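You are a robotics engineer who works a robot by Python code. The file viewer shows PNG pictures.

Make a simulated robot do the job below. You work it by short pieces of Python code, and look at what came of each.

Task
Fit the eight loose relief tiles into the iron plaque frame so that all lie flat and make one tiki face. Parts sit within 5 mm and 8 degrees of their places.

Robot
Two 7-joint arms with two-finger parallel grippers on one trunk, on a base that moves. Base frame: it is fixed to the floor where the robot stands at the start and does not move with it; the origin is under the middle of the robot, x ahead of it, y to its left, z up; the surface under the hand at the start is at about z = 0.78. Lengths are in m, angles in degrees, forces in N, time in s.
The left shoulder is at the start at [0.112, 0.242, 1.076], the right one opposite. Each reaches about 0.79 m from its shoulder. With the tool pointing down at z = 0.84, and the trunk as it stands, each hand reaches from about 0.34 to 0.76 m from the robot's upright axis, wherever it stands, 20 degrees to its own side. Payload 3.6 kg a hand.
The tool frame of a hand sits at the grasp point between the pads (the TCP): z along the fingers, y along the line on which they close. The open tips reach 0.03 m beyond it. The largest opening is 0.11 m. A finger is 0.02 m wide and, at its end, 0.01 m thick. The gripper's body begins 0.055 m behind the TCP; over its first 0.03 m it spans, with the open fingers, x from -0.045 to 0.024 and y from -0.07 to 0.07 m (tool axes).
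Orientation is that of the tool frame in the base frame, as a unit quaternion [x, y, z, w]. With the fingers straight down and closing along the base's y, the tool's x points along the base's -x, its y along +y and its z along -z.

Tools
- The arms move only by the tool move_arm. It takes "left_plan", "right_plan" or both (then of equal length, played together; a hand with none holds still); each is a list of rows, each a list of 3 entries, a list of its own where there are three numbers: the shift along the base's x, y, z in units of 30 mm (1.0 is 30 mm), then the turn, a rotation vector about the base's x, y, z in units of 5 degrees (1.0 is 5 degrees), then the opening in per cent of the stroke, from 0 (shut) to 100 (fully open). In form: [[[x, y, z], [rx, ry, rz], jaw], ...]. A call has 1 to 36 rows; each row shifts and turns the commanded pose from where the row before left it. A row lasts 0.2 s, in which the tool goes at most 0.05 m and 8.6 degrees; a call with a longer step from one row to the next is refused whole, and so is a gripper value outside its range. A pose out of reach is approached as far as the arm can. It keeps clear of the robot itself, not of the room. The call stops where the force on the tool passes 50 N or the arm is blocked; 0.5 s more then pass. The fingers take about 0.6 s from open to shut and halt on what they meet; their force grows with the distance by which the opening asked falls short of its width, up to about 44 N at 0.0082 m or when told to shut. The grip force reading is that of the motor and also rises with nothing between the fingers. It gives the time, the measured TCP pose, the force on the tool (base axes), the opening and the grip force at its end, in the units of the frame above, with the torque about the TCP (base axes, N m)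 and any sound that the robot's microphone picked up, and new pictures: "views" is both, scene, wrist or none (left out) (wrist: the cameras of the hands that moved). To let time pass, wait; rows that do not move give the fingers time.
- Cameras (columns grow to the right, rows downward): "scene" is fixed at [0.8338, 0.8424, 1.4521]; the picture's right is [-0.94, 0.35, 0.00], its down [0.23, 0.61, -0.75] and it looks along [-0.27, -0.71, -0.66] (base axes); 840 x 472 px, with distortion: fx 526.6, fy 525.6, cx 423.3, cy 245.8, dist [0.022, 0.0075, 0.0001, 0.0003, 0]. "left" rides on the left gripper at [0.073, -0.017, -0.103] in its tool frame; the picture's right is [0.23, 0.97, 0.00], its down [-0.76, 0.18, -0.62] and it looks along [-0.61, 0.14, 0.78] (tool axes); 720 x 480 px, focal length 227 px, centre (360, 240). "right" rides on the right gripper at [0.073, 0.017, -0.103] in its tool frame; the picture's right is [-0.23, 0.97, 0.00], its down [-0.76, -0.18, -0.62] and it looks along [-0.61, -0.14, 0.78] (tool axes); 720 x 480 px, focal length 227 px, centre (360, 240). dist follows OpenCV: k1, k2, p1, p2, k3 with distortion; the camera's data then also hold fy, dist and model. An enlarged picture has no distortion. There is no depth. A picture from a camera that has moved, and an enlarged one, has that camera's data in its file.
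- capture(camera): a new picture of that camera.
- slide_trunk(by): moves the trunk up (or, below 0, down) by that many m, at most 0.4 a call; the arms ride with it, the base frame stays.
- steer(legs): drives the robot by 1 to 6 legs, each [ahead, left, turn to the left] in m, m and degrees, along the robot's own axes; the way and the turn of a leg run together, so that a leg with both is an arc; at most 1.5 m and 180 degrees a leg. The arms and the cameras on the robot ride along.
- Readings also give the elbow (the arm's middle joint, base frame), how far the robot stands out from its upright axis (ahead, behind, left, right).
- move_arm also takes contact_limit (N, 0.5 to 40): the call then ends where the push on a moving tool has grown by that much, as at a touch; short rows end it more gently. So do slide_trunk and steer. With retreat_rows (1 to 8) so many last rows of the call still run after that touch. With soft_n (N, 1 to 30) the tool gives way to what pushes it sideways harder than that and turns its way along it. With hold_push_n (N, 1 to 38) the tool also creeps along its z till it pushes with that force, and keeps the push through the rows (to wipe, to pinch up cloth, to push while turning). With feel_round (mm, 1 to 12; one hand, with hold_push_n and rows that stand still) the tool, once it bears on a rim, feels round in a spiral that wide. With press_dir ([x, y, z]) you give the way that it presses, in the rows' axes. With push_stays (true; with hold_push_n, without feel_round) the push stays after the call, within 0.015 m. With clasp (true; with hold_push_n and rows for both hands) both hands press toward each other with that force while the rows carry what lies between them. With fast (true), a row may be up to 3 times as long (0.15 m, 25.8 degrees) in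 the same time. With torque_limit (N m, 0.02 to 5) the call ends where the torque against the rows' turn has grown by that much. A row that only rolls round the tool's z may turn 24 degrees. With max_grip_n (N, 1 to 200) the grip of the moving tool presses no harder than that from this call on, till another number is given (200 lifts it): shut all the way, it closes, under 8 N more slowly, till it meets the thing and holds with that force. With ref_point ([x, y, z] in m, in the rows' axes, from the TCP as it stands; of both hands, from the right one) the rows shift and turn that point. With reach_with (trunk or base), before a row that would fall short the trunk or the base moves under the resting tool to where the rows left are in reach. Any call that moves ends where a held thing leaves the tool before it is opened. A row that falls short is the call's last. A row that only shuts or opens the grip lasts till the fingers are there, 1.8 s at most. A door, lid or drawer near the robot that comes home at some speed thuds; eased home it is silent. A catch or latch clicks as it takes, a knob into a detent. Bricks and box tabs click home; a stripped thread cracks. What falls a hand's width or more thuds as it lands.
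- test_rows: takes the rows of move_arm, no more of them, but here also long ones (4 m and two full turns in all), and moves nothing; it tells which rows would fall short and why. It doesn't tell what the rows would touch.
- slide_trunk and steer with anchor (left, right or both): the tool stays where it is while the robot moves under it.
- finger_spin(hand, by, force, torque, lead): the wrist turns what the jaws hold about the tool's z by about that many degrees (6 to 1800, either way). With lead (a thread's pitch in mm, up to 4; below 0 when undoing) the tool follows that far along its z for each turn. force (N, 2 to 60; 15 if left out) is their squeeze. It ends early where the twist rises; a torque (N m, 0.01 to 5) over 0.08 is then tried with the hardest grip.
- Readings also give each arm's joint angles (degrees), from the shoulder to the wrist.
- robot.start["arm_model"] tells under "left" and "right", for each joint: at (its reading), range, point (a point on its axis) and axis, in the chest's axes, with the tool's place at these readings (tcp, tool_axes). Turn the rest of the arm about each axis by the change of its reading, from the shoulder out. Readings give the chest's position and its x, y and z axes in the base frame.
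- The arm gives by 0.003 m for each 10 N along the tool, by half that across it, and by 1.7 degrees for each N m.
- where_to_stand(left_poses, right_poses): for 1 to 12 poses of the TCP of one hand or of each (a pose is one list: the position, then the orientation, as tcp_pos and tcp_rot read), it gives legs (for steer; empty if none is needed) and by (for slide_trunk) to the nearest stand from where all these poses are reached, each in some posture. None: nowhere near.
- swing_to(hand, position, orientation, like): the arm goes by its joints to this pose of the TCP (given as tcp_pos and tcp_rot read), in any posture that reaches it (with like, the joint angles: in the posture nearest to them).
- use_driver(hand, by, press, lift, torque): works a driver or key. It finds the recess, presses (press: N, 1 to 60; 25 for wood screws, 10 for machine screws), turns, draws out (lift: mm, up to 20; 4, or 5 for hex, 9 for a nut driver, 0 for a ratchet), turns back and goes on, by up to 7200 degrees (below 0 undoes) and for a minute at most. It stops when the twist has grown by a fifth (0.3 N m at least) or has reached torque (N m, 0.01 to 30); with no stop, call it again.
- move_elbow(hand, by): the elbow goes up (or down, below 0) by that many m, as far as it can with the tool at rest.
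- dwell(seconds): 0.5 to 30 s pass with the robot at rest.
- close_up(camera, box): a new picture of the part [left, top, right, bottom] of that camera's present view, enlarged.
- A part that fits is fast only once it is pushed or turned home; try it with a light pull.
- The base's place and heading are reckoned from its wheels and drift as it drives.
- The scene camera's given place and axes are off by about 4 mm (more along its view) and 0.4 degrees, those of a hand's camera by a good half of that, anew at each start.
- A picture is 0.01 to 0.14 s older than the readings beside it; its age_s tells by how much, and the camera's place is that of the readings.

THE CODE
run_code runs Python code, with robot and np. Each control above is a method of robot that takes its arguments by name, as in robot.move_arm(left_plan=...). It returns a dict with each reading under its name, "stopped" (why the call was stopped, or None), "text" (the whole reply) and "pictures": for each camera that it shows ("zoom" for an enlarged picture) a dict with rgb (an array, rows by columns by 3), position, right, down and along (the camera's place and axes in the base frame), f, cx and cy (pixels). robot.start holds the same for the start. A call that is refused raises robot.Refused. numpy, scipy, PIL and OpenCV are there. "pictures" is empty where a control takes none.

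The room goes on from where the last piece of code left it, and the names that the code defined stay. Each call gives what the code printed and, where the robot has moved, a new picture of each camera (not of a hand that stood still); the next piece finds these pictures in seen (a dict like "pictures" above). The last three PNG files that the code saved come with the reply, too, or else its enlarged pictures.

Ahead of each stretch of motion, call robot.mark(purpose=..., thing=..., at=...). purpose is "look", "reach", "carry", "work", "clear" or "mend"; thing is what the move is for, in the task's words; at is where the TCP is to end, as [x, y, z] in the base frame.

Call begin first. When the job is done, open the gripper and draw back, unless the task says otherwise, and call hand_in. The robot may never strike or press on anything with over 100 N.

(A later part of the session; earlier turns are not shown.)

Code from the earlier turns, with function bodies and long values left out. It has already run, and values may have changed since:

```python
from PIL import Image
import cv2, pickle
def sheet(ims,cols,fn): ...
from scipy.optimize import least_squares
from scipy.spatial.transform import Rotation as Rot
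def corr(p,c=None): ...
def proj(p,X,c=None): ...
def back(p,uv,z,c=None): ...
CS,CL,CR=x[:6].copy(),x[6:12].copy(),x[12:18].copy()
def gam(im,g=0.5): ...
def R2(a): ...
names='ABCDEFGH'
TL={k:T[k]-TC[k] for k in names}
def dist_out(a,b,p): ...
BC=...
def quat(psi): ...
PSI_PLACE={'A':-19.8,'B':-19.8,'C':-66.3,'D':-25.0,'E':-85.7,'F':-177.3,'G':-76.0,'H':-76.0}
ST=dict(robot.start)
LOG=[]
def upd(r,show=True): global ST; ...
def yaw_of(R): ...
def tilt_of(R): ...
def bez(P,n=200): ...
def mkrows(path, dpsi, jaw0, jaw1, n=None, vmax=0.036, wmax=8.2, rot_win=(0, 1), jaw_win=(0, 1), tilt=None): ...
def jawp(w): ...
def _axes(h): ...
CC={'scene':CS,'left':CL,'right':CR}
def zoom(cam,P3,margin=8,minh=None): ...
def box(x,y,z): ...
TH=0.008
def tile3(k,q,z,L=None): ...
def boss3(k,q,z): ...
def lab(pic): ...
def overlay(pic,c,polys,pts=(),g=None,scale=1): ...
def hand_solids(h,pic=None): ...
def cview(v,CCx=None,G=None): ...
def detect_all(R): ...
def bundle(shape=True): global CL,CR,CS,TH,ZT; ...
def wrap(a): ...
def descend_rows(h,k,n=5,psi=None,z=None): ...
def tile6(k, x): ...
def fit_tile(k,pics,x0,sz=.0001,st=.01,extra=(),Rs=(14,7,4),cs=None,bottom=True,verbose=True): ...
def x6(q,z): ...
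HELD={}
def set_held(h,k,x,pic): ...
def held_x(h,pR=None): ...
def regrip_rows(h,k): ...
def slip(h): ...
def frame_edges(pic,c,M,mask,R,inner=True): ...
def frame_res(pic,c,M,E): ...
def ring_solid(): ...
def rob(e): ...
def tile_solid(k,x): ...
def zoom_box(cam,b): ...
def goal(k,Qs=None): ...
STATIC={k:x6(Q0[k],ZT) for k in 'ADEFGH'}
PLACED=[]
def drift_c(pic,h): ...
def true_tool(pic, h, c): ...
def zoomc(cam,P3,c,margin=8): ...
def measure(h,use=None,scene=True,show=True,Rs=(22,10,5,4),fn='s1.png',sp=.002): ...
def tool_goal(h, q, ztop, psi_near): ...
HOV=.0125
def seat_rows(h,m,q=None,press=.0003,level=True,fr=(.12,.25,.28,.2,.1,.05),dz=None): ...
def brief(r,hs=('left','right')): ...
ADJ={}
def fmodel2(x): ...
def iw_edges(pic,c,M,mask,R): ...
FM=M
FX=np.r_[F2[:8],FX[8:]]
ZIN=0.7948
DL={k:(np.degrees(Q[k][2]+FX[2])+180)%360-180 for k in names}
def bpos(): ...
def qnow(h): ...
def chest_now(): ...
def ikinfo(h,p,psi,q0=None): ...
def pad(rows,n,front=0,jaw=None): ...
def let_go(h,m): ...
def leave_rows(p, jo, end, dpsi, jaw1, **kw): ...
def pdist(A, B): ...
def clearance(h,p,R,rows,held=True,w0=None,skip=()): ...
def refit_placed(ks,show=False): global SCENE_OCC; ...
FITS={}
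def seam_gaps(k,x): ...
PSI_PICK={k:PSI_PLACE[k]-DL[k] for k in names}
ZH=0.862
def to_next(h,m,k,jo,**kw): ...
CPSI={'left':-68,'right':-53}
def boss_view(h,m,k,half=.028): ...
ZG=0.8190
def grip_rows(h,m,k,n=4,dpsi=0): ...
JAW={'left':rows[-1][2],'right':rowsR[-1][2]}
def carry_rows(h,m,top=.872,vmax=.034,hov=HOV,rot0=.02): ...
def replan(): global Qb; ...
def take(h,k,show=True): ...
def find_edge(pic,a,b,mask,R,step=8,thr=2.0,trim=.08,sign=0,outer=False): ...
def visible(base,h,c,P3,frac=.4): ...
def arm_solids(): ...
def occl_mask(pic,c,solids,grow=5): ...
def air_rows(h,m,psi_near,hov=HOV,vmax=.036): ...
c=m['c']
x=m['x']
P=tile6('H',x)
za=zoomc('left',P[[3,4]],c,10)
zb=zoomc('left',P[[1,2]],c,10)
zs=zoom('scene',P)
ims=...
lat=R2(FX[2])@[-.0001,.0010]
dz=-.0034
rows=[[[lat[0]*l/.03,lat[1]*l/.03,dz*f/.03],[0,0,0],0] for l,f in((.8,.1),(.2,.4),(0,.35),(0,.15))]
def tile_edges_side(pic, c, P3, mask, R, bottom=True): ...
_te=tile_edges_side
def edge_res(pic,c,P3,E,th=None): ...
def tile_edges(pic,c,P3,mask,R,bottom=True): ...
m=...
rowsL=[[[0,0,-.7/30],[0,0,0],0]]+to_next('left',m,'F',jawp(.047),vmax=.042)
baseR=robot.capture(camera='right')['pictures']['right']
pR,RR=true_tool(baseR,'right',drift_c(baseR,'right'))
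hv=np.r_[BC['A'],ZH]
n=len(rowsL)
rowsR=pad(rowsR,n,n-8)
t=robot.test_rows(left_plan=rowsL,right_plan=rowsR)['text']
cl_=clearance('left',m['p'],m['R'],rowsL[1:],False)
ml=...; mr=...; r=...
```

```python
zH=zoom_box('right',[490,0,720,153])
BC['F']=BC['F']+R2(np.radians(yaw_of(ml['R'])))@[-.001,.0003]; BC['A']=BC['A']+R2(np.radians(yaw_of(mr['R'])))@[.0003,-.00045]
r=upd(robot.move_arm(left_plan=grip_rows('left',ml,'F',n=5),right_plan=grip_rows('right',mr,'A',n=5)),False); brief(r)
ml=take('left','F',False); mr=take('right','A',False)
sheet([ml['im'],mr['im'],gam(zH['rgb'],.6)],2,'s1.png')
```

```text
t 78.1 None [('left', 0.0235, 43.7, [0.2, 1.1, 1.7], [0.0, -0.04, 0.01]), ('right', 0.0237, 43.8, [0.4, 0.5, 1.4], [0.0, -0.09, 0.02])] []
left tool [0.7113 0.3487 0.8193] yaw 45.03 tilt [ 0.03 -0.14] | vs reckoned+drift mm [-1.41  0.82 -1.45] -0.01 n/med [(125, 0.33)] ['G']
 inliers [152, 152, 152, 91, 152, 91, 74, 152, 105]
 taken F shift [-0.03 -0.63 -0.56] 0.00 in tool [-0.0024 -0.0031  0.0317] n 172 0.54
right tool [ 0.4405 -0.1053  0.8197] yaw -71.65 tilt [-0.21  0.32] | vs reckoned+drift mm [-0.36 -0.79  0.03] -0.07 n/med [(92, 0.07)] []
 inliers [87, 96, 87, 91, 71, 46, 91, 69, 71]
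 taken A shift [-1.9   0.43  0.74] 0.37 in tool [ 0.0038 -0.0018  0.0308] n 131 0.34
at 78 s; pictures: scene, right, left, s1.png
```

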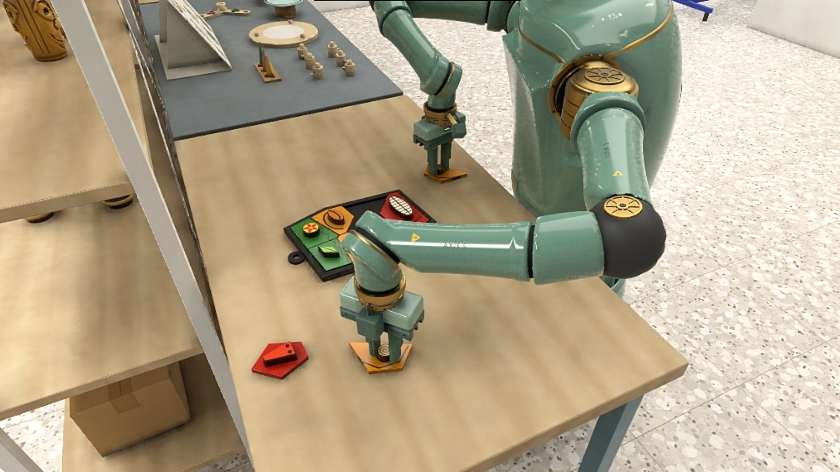

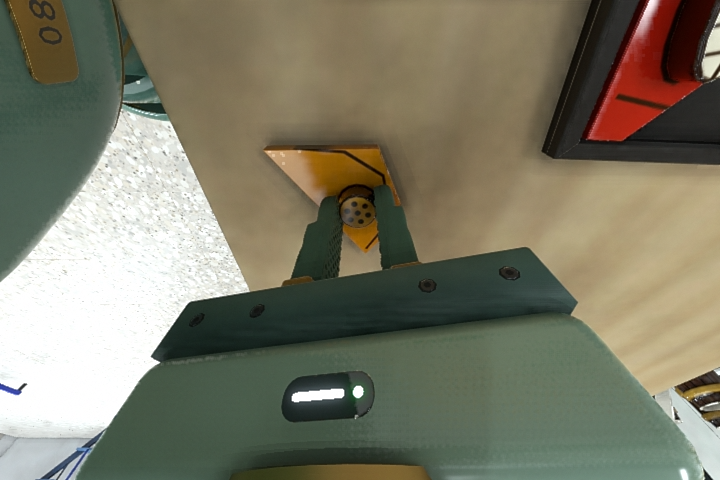

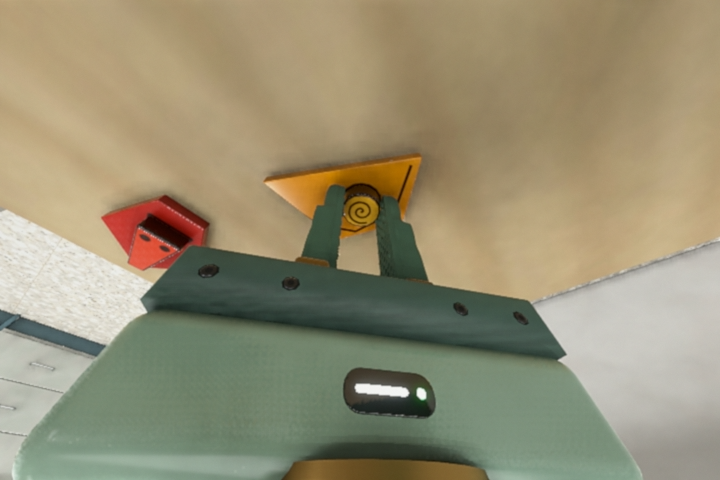

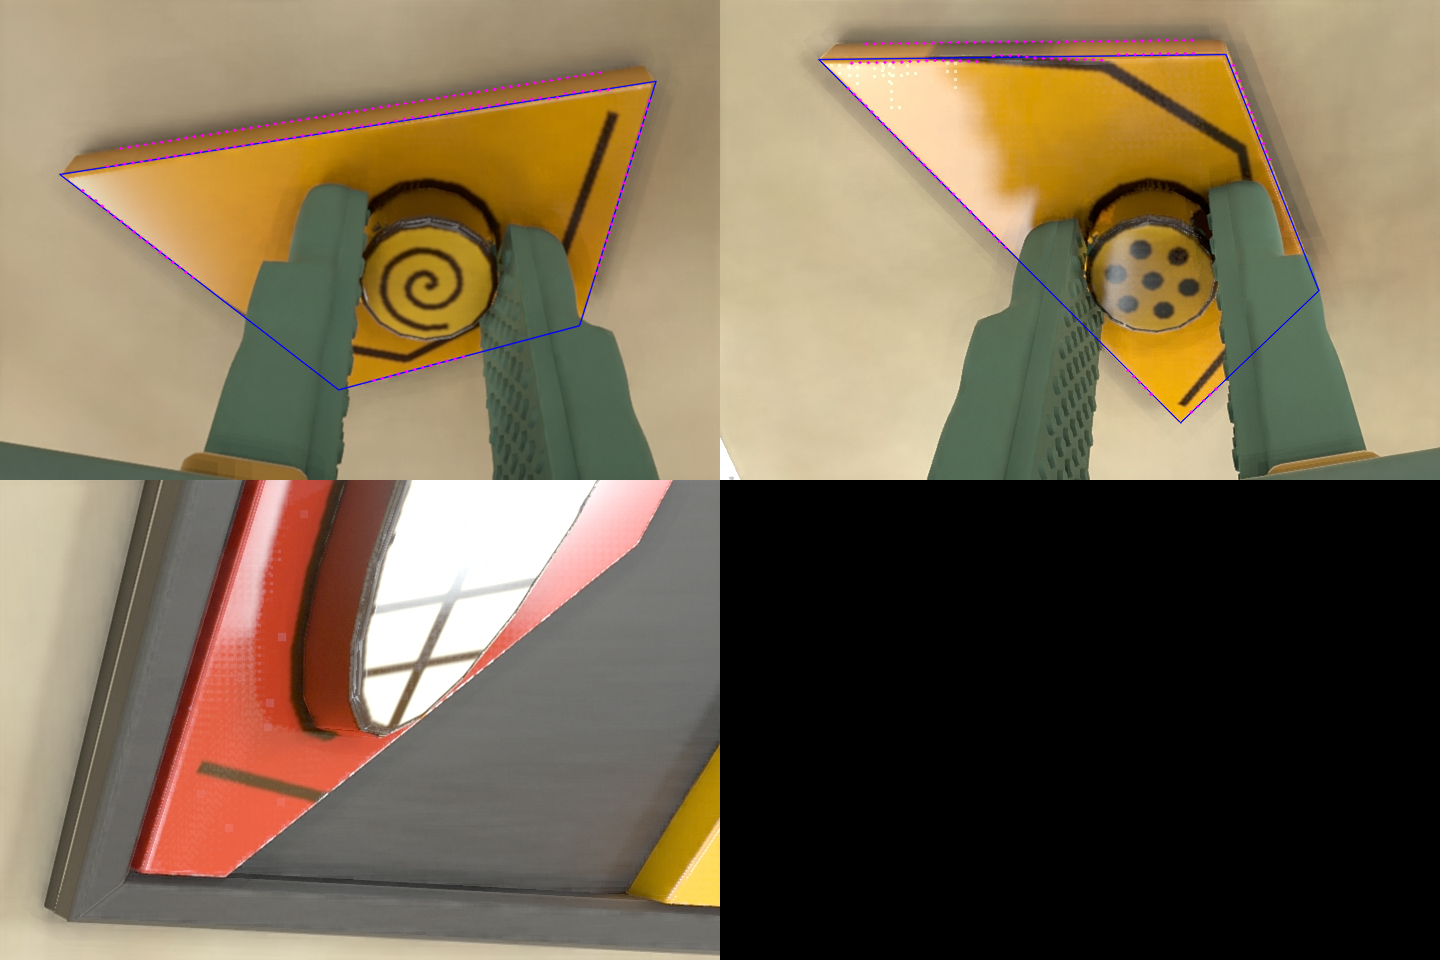

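```python
refit_placed('H'); STATIC['H'][:3]=FITS['H'][:3]; replan()
ml=measure('left',show=False,use=['G'],Rs=(10,7,5,4))
rows,pg,psi=carry_rows('left',ml); t=robot.test_rows(left_plan=rows)['text']
cl_=clearance('left',ml['p'],ml['R'],rows); print(len(rows),t,cl_,pg,psi)
def refit_hand(h,c,ks,hold=None):
    ims=[];out={}
    base=robot.capture(camera=h)['pictures'][h]; base['grip']={hh:ST[hh+'_grip_width'] for hh in('left','right')}
    for k in ks:
        x=STATIC[k].copy(); z=zoomc(h,tile6(k,x),c,12); sol=[boss3(j,STATIC[j][:3],STATIC[j][3]) for j in STATIC]
        if hold is not None: sol+=[tile_solid(HELD[h]['k'],hold)]
        mk=occl_mask(z,CC[h],hand_solids(h,z),6)|occl_mask(z,c,sol,7)
        for R in(7,5,4):
            E=tile_edges(z,c,tile6(k,x),mk,R)
            s=least_squares(lambda v:np.r_[rob(edge_res(z,c,tile6(k,np.r_[v,ZIN,0,0]),E)),(v-STATIC[k][:3])/[.0005,.0005,.008]],x[:3],x_scale=.001); x=np.r_[s.x,ZIN,0,0]
        print(' ',k,'hand fit vs stored',((x-STATIC[k])[:2]*1000).round(2),'%.2f'%np.degrees(x[2]-STATIC[k][2]),'n',sum(len(e[2]) for e in E)); out[k]=x
        ims.append(overlay(z,c,[(tile6(k,x),(0,0,255))],np.concatenate([e[2] for e in E]) if E else(),g=.7))
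    return out,ims
if t.startswith('every') and cl_[0]>.003:
    robot.mark(purpose='carry',thing='spiral cheek tile',at=(pg-[0,0,HOV]).tolist())
    r=upd(robot.move_arm(left_plan=rows),False); brief(r,['left']); print(r['left_joint angles']); CPSI['left']=psi
    m=measure('left',Rs=(16,10,7,5,4,4),use=[]); o,_=refit_hand('left',m['c'],'HECD',m['x'])
```

```text
H scene fit: off goal [-0.02  0.46] 0.09 was [-0.    0.18] 0.55
replan {'A': [-0.6, 0.0, 0.1], 'F': [-0.0, 0.3, 0.0], 'G': [0.0, 0.5, 0.2]} min seam 1.59 min wall 0.21
left tool [0.7118 0.3485 0.8191] yaw 45.17 tilt [-0.37  0.12] | vs reckoned+drift mm [-0.97  0.64 -1.66] 0.13 n/med [(125, 0.37), (176, 0.5), (99, 0.73)] ['G']
 in hand moved [-0.06 -0.09  0.13] [-0.01  0.01 -0.12]
 tile F off goal mm [103.09 273.49] yaw 132.31 above seat -7.33 tilt [-0.39  0.13]
23 every row is in reach (0.004, ('H', 'row', 22, 'part', 2)) [0.6154 0.0766 0.8389] -87.14018547275627
t 82.9 None [('left', 0.0235, 44.1, [0.5, -0.2, -0.9], [0.03, 0.02, -0.01])] []
[100.1, 49.5, -92.0, 123.5, 116.4, -103.9, 35.6]
left tool [0.6145 0.0776 0.84  ] yaw -87.31 tilt [-0.79 -0.04] | vs reckoned+drift mm [-1.1  -0.44  0.2 ] -0.05 n/med [(180, 0.24), (176, 0.56), (82, 0.23)] []
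 in hand moved [0.08 0.11 0.26] [ 0.24 -0.07 -0.2 ]
 tile F off goal mm [-0.86  0.68] yaw 0.07 above seat 13.94 tilt [-0.84 -0.23]
  H hand fit vs stored [ 0.01 -0.21] 0.10 n 30
  E hand fit vs stored [-0.22 -0.56] 0.07 n 89
  C hand fit vs stored [-0.53  0.11] 0.23 n 22
  D hand fit vs stored [-0.02 -0.34] 0.08 n 123
at 83 s; pictures: scene, left, s1.png
```

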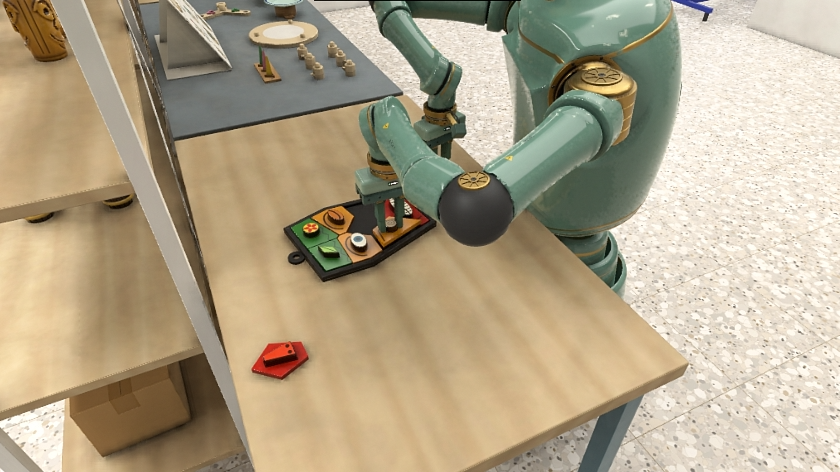

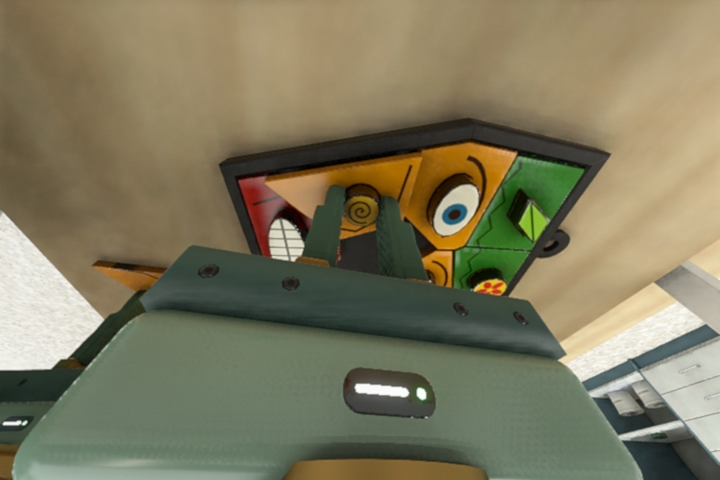

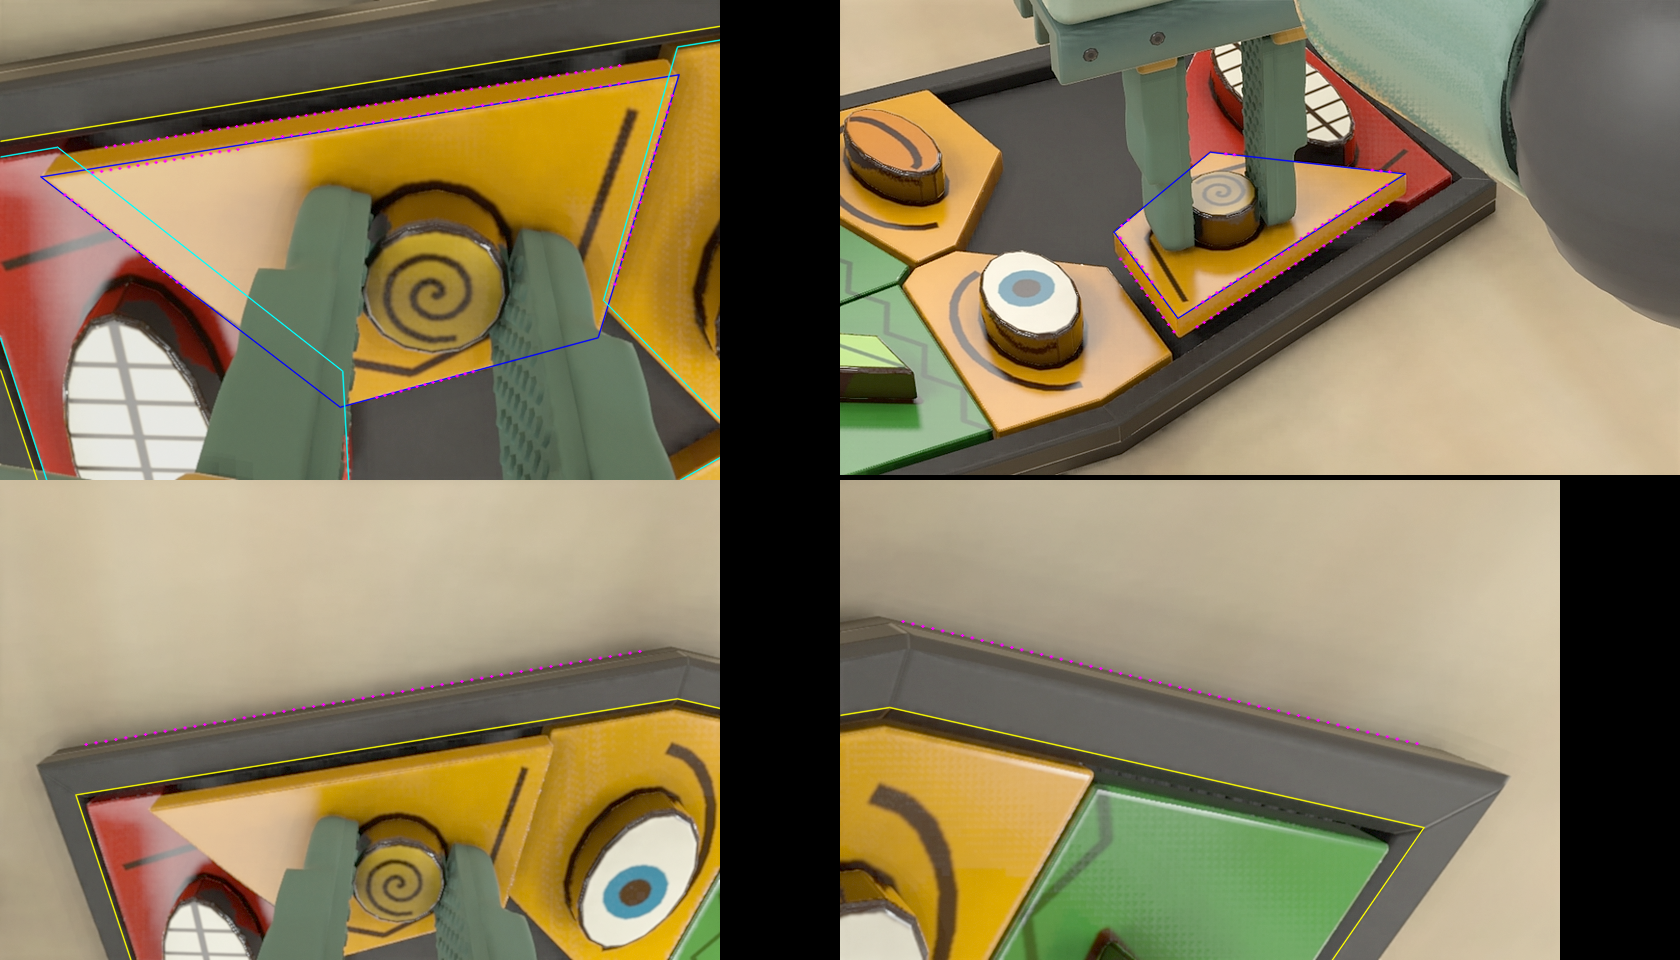

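```python
for k,w in(('H',.5),('E',.7),('D',.6)): STATIC[k][:3]+=w*(o[k][:3]-STATIC[k][:3])
replan()
g=goal('F')+[-.0001,-.0005,0]; seam_gaps('F',x6(g,ZIN))
rows=seat_rows('left',m,q=g,press=.0001,fr=(.06,.18,.3,.25,.15,.06))
r=upd(robot.move_arm(left_plan=rows,contact_limit=6),False); brief(r,['left'])
m=measure('left',Rs=(16,10,7,5,4,4),use=[]); seam_gaps('F',m['x'])
```

```text
replan {'A': [-0.6, -0.0, 0.1], 'F': [-0.2, 0.3, 0.1], 'G': [-0.0, 0.4, 0.2]} min seam 1.60 min wall 0.20
 gaps [('wall1', [0.9, 0.6]), ('H', [1.3, 1.4]), ('G?', [1.5, 1.5]), ('E', [1.9, 2.6])]
t 84.3 None [('left', 0.0235, 43.8, [0.1, 0.5, 0.3], [-0.01, -0.06, -0.03])] []
left tool [0.615  0.0757 0.826 ] yaw -87.28 tilt [0.02 0.17] | vs reckoned+drift mm [ 0.08 -0.4  -0.89] -0.08 n/med [(180, 0.18), (116, 0.12), (51, 0.16)] []
 in hand moved [0.   0.17 0.14] [-0.2  -0.27  0.22]
 tile F off goal mm [-0.29 -0.53] yaw -0.12 above seat -0.00 tilt [-0.3   0.19]
 gaps [('wall1', [0.8, 0.7]), ('H', [1.2, 1.4]), ('G?', [1.5, 1.7]), ('E', [2.0, 2.8])]
at 84 s; pictures: scene, left, s1.png
```

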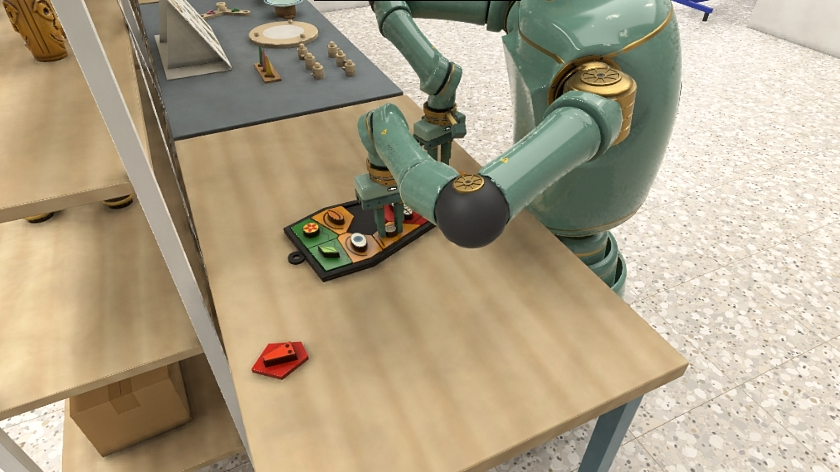

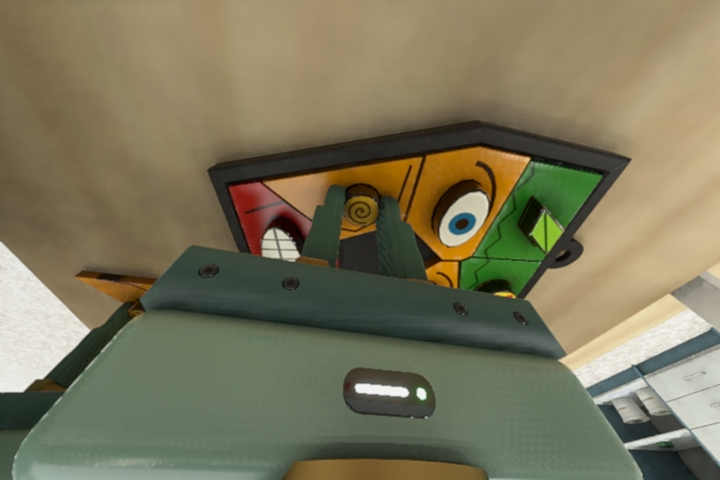

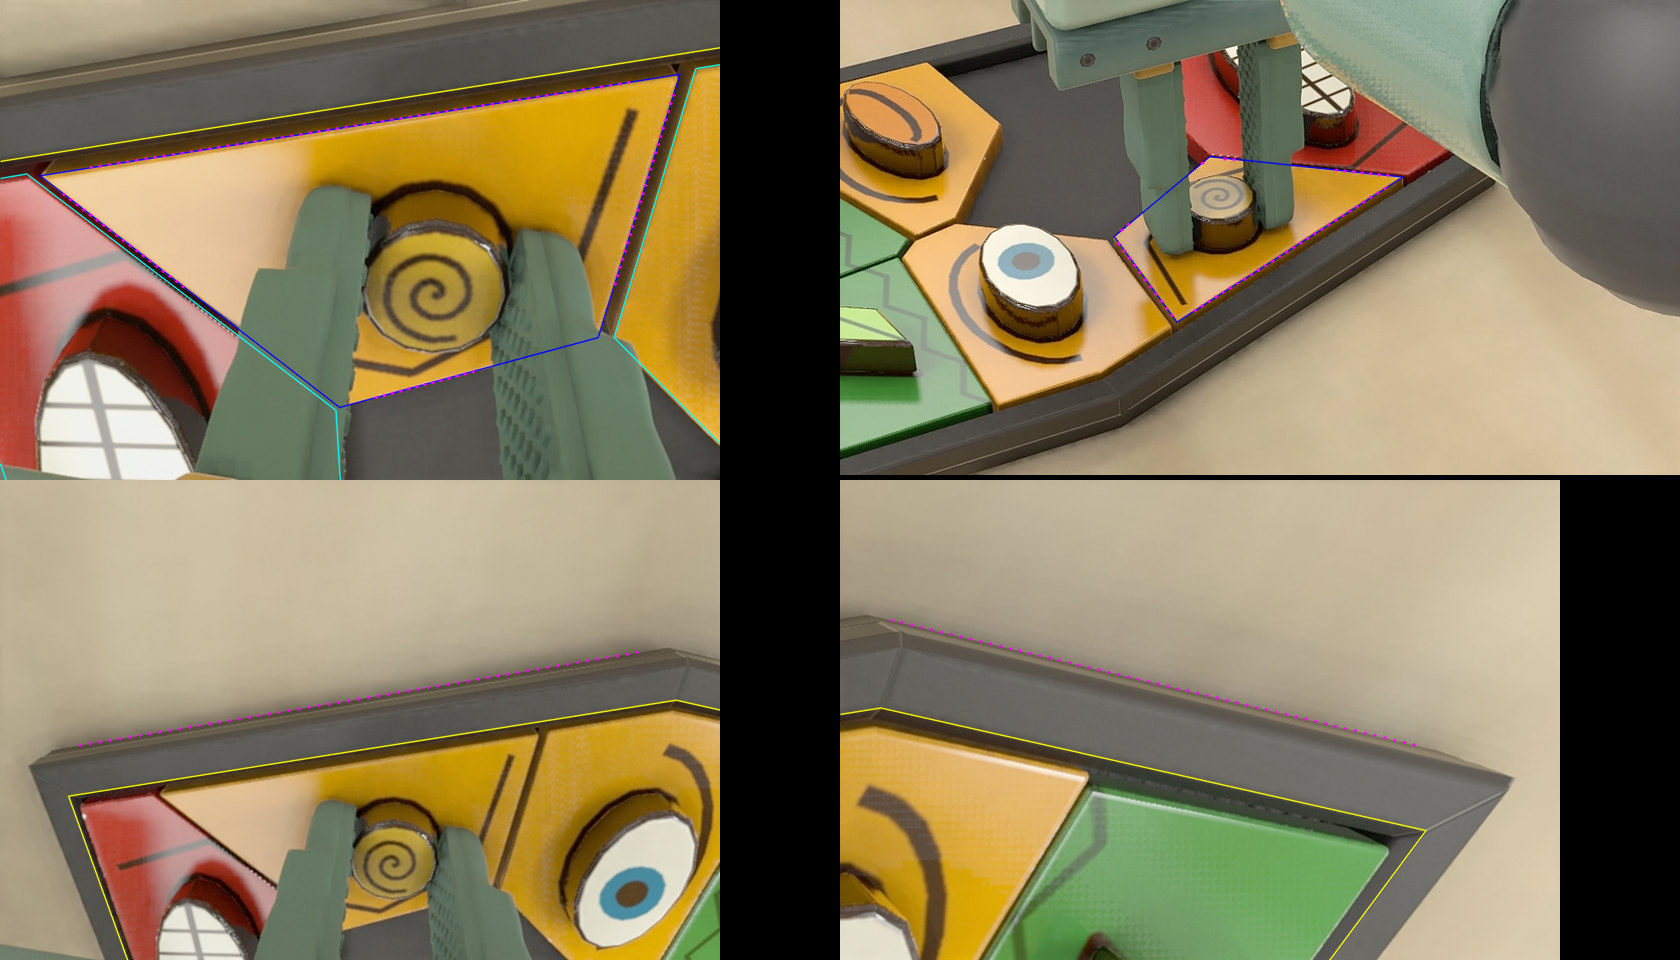

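```python
mF=m
z=robot.close_up(camera='scene',box=[0,0,420,472])['pictures']['zoom']; im=cv2.resize(z['rgb'],None,fx=2,fy=2,interpolation=cv2.INTER_CUBIC)
Rg=Rot.from_quat(quat(PSI_PICK['G']))
for zz in(ZG,ZH):
    B_=Rg.apply(box((-.045,.026),(-.072,.072),(-.11,-.053)))+np.r_[BC['G'],zz]; print(B_.max(0))
    for u in proj(z,B_,CS)*2: cv2.circle(im,(int(u[0]),int(u[1])),3,(255,0,0),-1)
Image.fromarray(im).save('s1.png')
z2=robot.close_up(camera='left',box=[520,200,720,400])['pictures']['zoom']; Image.fromarray(z2['rgb']).save('s2.png')
```

```text
[0.9415 0.3327 0.929 ]
[0.9415 0.3327 0.972 ]
at 84 s; pictures: s1.png, s2.png
```

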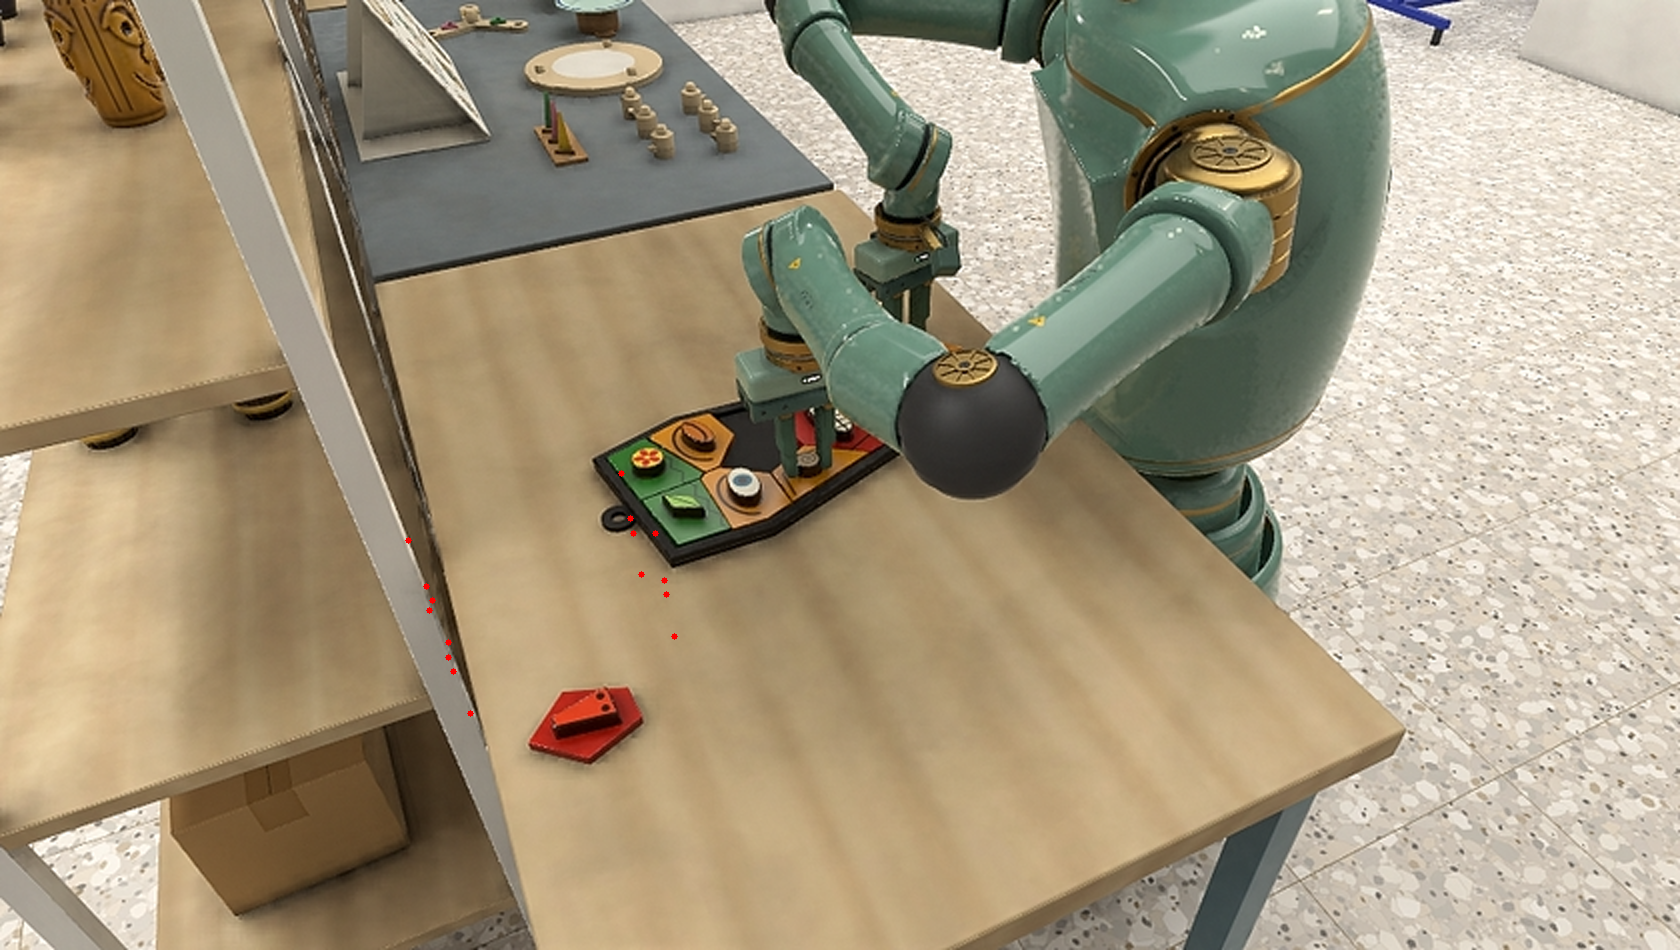

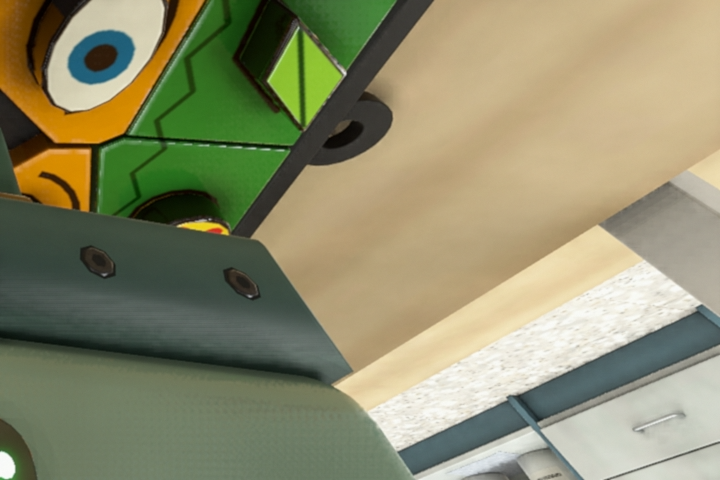

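```python
def ray2d(p,uv,c):
    R,t=corr(p,c); d=np.array([(uv[0]-p['cx'])/p['f'],(uv[1]-p['cy'])/p['f'],1])@R; return t[:2],d[:2]/np.linalg.norm(d[:2])
S=[ray2d(z,np.array(uv)/2,CS) for uv in[(133,0),(425,690),(203,0),(480,720)]]
Hh=[ray2d(z2,uv,mF['c']) for uv in[(600,222),(720,320),(672,182),(690,172)]]
print([np.degrees(np.arctan2(d[1],d[0])).round(2) for t,d in S],[np.degrees(np.arctan2(d[1],d[0])).round(2) for t,d in Hh])
for t,d in S[::2]:
    for t2,d2 in Hh[::1]:
        a=np.linalg.solve(np.c_[d,-d2],t2-t); print((t+a[0]*d).round(3),end=' ')
    print()
print('table far edge',back(z,np.array([(376,283),(535,948)])/2,.78,CS))
print('upper board edge at z=1.0,1.1',[back(z,np.array([(272,0),(330,350)])/2,zz,CS).round(3).tolist() for zz in(.95,1.0,1.1)])
```

```text
[np.float64(-77.34), np.float64(-77.14), np.float64(-79.9), np.float64(-79.75)] [np.float64(-14.51), np.float64(-14.8), np.float64(-10.5), np.float64(-9.57)]
[1.016 0.039] [1.017 0.037] [1.009 0.071] [1.007 0.079] 
[0.977 0.049] [0.978 0.047] [0.972 0.078] [0.971 0.085] 
table far edge [[ 1.0028 -0.4823  0.78  ]
 [ 0.9242  0.4595  0.78  ]]
upper board edge at z=1.0,1.1 [[[1.095, -1.139, 0.95], [0.999, -0.037, 0.95]], [[1.069, -0.939, 1.0], [0.983, 0.051, 1.0]], [[1.017, -0.54, 1.1], [0.95, 0.229, 1.1]]]
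at 84 s; pictures: none, as the robot has not moved
```

```python
rowsL=to_next('left',mF,'G',jawp(.038),vmax=.042)
tl_=tilt_of(mF['R']); rowsL[3][1][0]-=tl_[0]/5; rowsL[3][1][1]-=tl_[1]/5
let_go('left',mF); replan()
mr=measure('right',show=False,use=[],Rs=(10,7,5,4))
rowsR,pg,psi=carry_rows('right',mr,vmax=.03)
n=max(len(rowsL),len(rowsR)+3); rowsR=pad(rowsR,n,n-len(rowsR)); rowsL=pad(rowsL,n)
t=robot.test_rows(left_plan=rowsL,right_plan=rowsR)['text']; t2=robot.test_rows(left_plan=rowsL+[[[0,0,(ZG-ZH)/.03],[0,0,0],rowsL[-1][2]]])['text']
c1=clearance('left',mF['p'],mF['R'],rowsL,False); c2=clearance('right',mr['p'],mr['R'],rowsR); print(n,t,t2,c1,c2,pg,psi)
Pl=mF['p']+np.cumsum([r_[0] for r_ in rowsL],0)*.03; Pr=mr['p']+np.cumsum([r_[0] for r_ in rowsR],0)*.03; print(np.linalg.norm(Pl-Pr,axis=1).round(2))
if t.startswith('every') and t2.startswith('every') and min(c1[0],c2[0])>.003:
    robot.mark(purpose='carry',thing='dotted cheek tile',at=(pg-[0,0,HOV]).tolist())
    r=upd(robot.move_arm(left_plan=rowsL,right_plan=rowsR),False); brief(r); print(r['left_joint angles'],r['right_joint angles']); CPSI['right']=psi; CPSI['left']=PSI_PICK['G']; JAW['left']=rowsL[-1][2]
    m=measure('right',Rs=(16,10,7,5,4,4),use=[]); o,_=refit_hand('right',m['c'],'HFCE',m['x'])
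```

```text
replan {'A': [-0.6, -0.0, 0.1], 'G': [-0.0, 0.3, 0.2]} min seam 1.49 min wall 0.48
right tool [ 0.4405 -0.1056  0.8197] yaw -71.68 tilt [-0.23  0.39] | vs reckoned+drift mm [-0.34 -0.79  0.1 ] -0.08 n/med [(91, 0.06), (146, 0.25)] []
 in hand moved [-0.   -0.05  0.03] [-0.11 -0.12  0.13]
 tile A off goal mm [-197.86  -78.19] yaw -51.16 above seat -5.85 tilt [-0.14  0.2 ]
16 every row is in reach every row is in reach (0.0051, ('Fboss', 'row', 2, 'part', 1)) (0.0038, ('C', 'row', 15, 'part', 2)) [ 0.6394 -0.0241  0.8381] -20.51478048222397
[0.25 0.25 0.26 0.3  0.33 0.37 0.4  0.42 0.43 0.44 0.45 0.44 0.42 0.4  0.39 0.39]
t 88.1 None [('left', 0.0673, 0.0, [0.3, -0.2, 0.2], [0.0, 0.0, -0.02]), ('right', 0.0237, 43.8, [-0.5, -0.2, -1.1], [0.0, 0.0, -0.01])] []
[98.4, 50.5, -80.2, 55.8, 119.6, -111.0, -25.2] [113.4, -8.2, -108.9, 74.6, -101.9, 86.9, -121.3]
right tool [ 0.6396 -0.0231  0.8374] yaw -20.55 tilt [-0.04 -0.06] | vs reckoned+drift mm [ 0.21 -0.12 -0.04] -0.01 n/med [(149, 0.14), (145, 0.3)] []
 in hand moved [-0.09  0.39  0.61] [-0.14 -0.44  0.17]
 tile A off goal mm [0.16 1.36] yaw -0.17 above seat 12.37 tilt [-0.29  0.06]
  H hand fit vs stored [-0.11 -0.4 ] 0.11 n 40
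  F hand fit vs stored [-0.29 -0.7 ] 0.08 n 62
  C hand fit vs stored [-0.69 -0.78] 0.16 n 78
  E hand fit vs stored [-0.29 -0.81] 0.13 n 130
at 88 s; pictures: scene, right, left, s1.png
```

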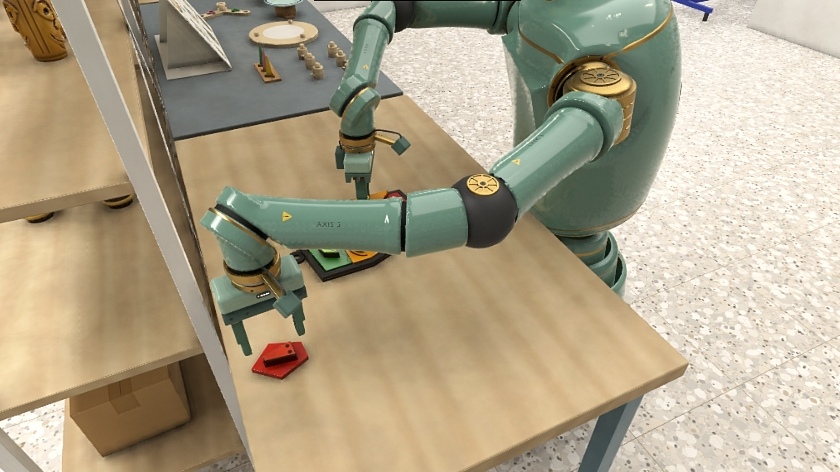

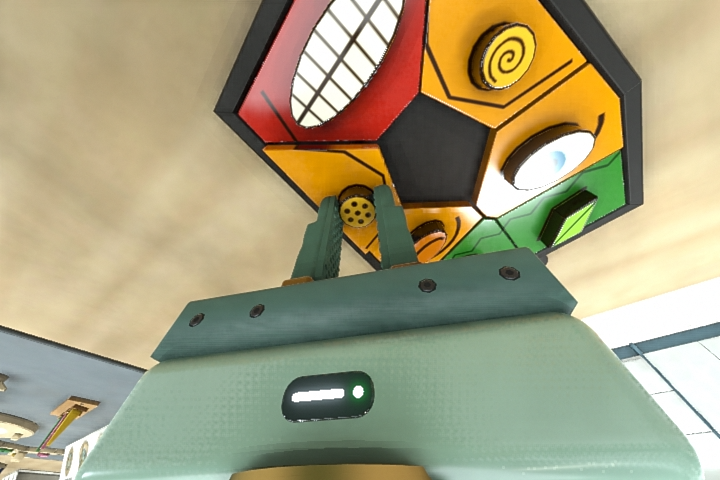

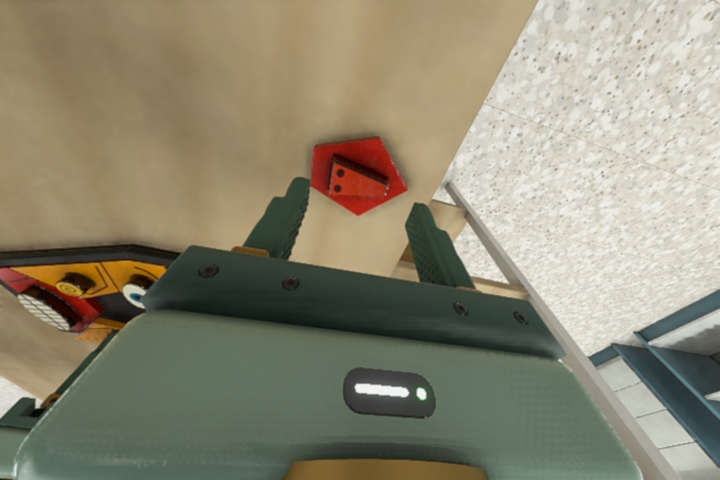

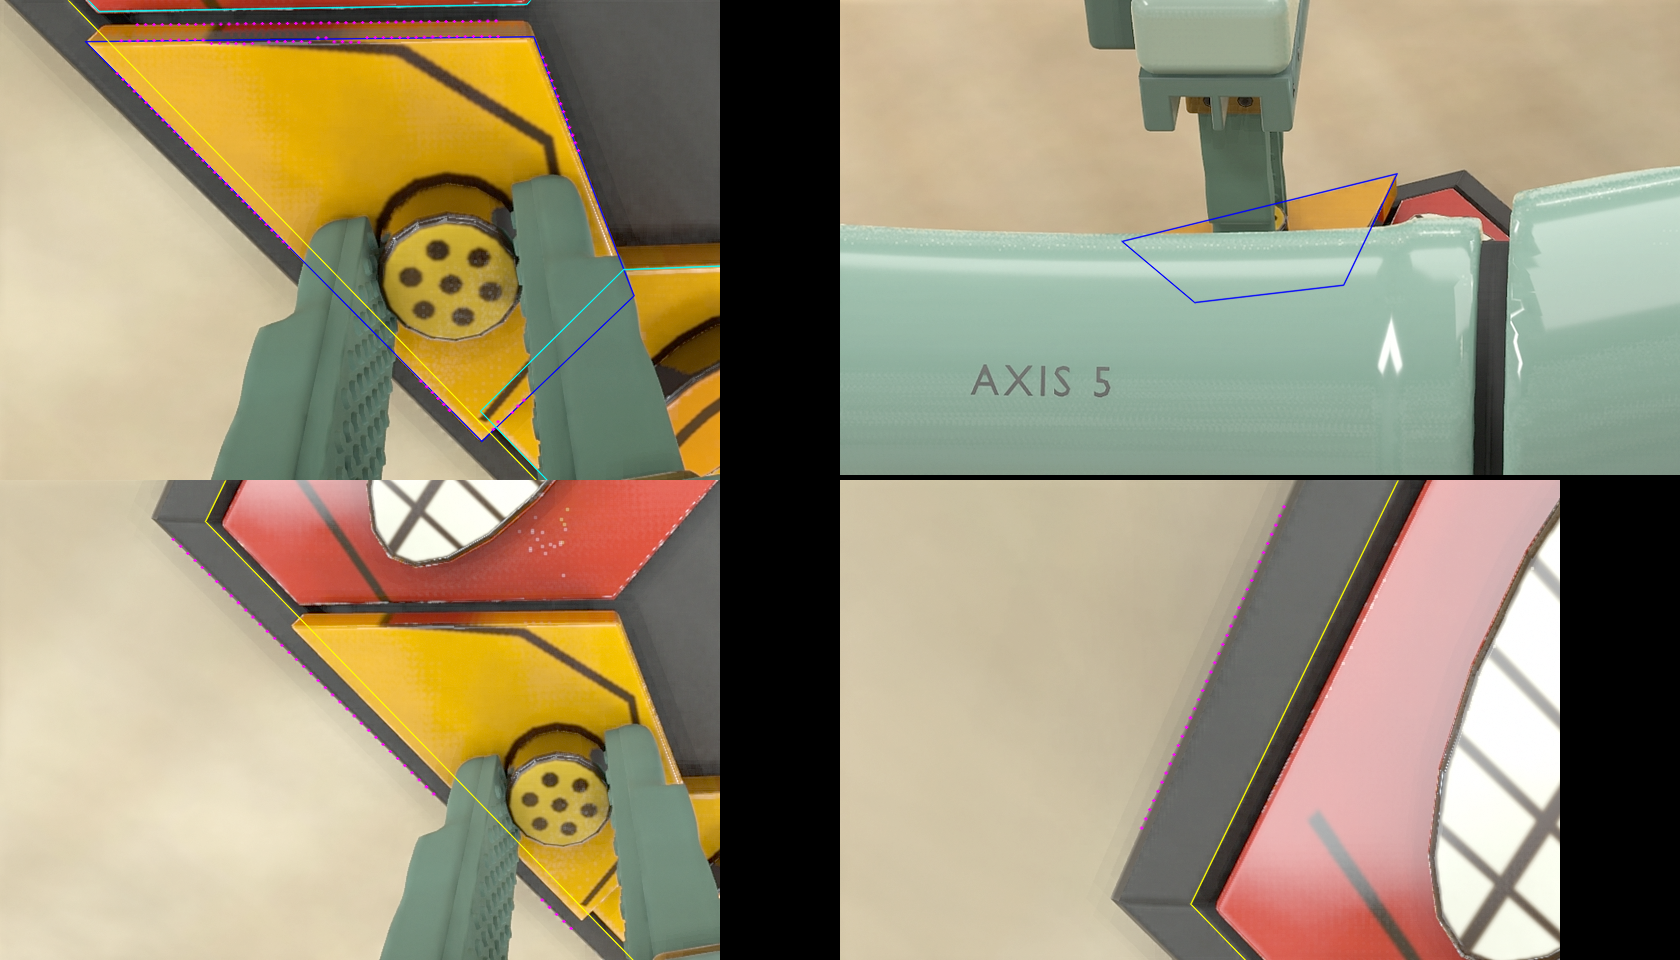

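```python
mA0=m; ST0={k:v.copy() for k,v in STATIC.items()}
_as=arm_solids
def arm_solids():
    out=[]
    for h in('left','right'):
        el=np.array(ST[h+'_elbow']); wr=np.array(ST[h+'_tcp_pos'])+[0,0,.19]
        ball=np.array([[np.cos(a)*np.cos(b),np.sin(a)*np.cos(b),np.sin(b)] for a in np.linspace(0,6.28,10) for b in np.linspace(-1.57,1.57,6)])
        out+=[np.r_[el+ball*.04,wr+[0,0,.02]+ball*.035]]
    return out
m=measure('right',Rs=(16,10,7,5,4,4),use=['H','F','C','E'])
arm_solids=_as
o2,ims=refit_hand('right',m['c'],'HFCE',m['x'])
sheet(ims,2,'s2.png')
```

```text
right tool [ 0.6396 -0.0224  0.8381] yaw -20.68 tilt [-0.46 -0.23] | vs reckoned+drift mm [0.14 0.58 0.74] -0.14 n/med [(149, 0.21), (301, 0.38), (143, 0.2)] ['H', 'F', 'C', 'E']
 in hand moved [ 0.07 -0.13 -0.17] [-0.03 -0.06 -0.08]
 tile A off goal mm [0.25 1.71] yaw -0.34 above seat 12.96 tilt [-0.76 -0.19]
  H hand fit vs stored [ 0.1  -0.09] -0.12 n 40
  F hand fit vs stored [-0.09 -0.38] -0.05 n 62
  C hand fit vs stored [-0.15 -0.44] -0.11 n 80
  E hand fit vs stored [ 0.1  -0.56] 0.18 n 131
at 88 s; pictures: s1.png, s2.png
```

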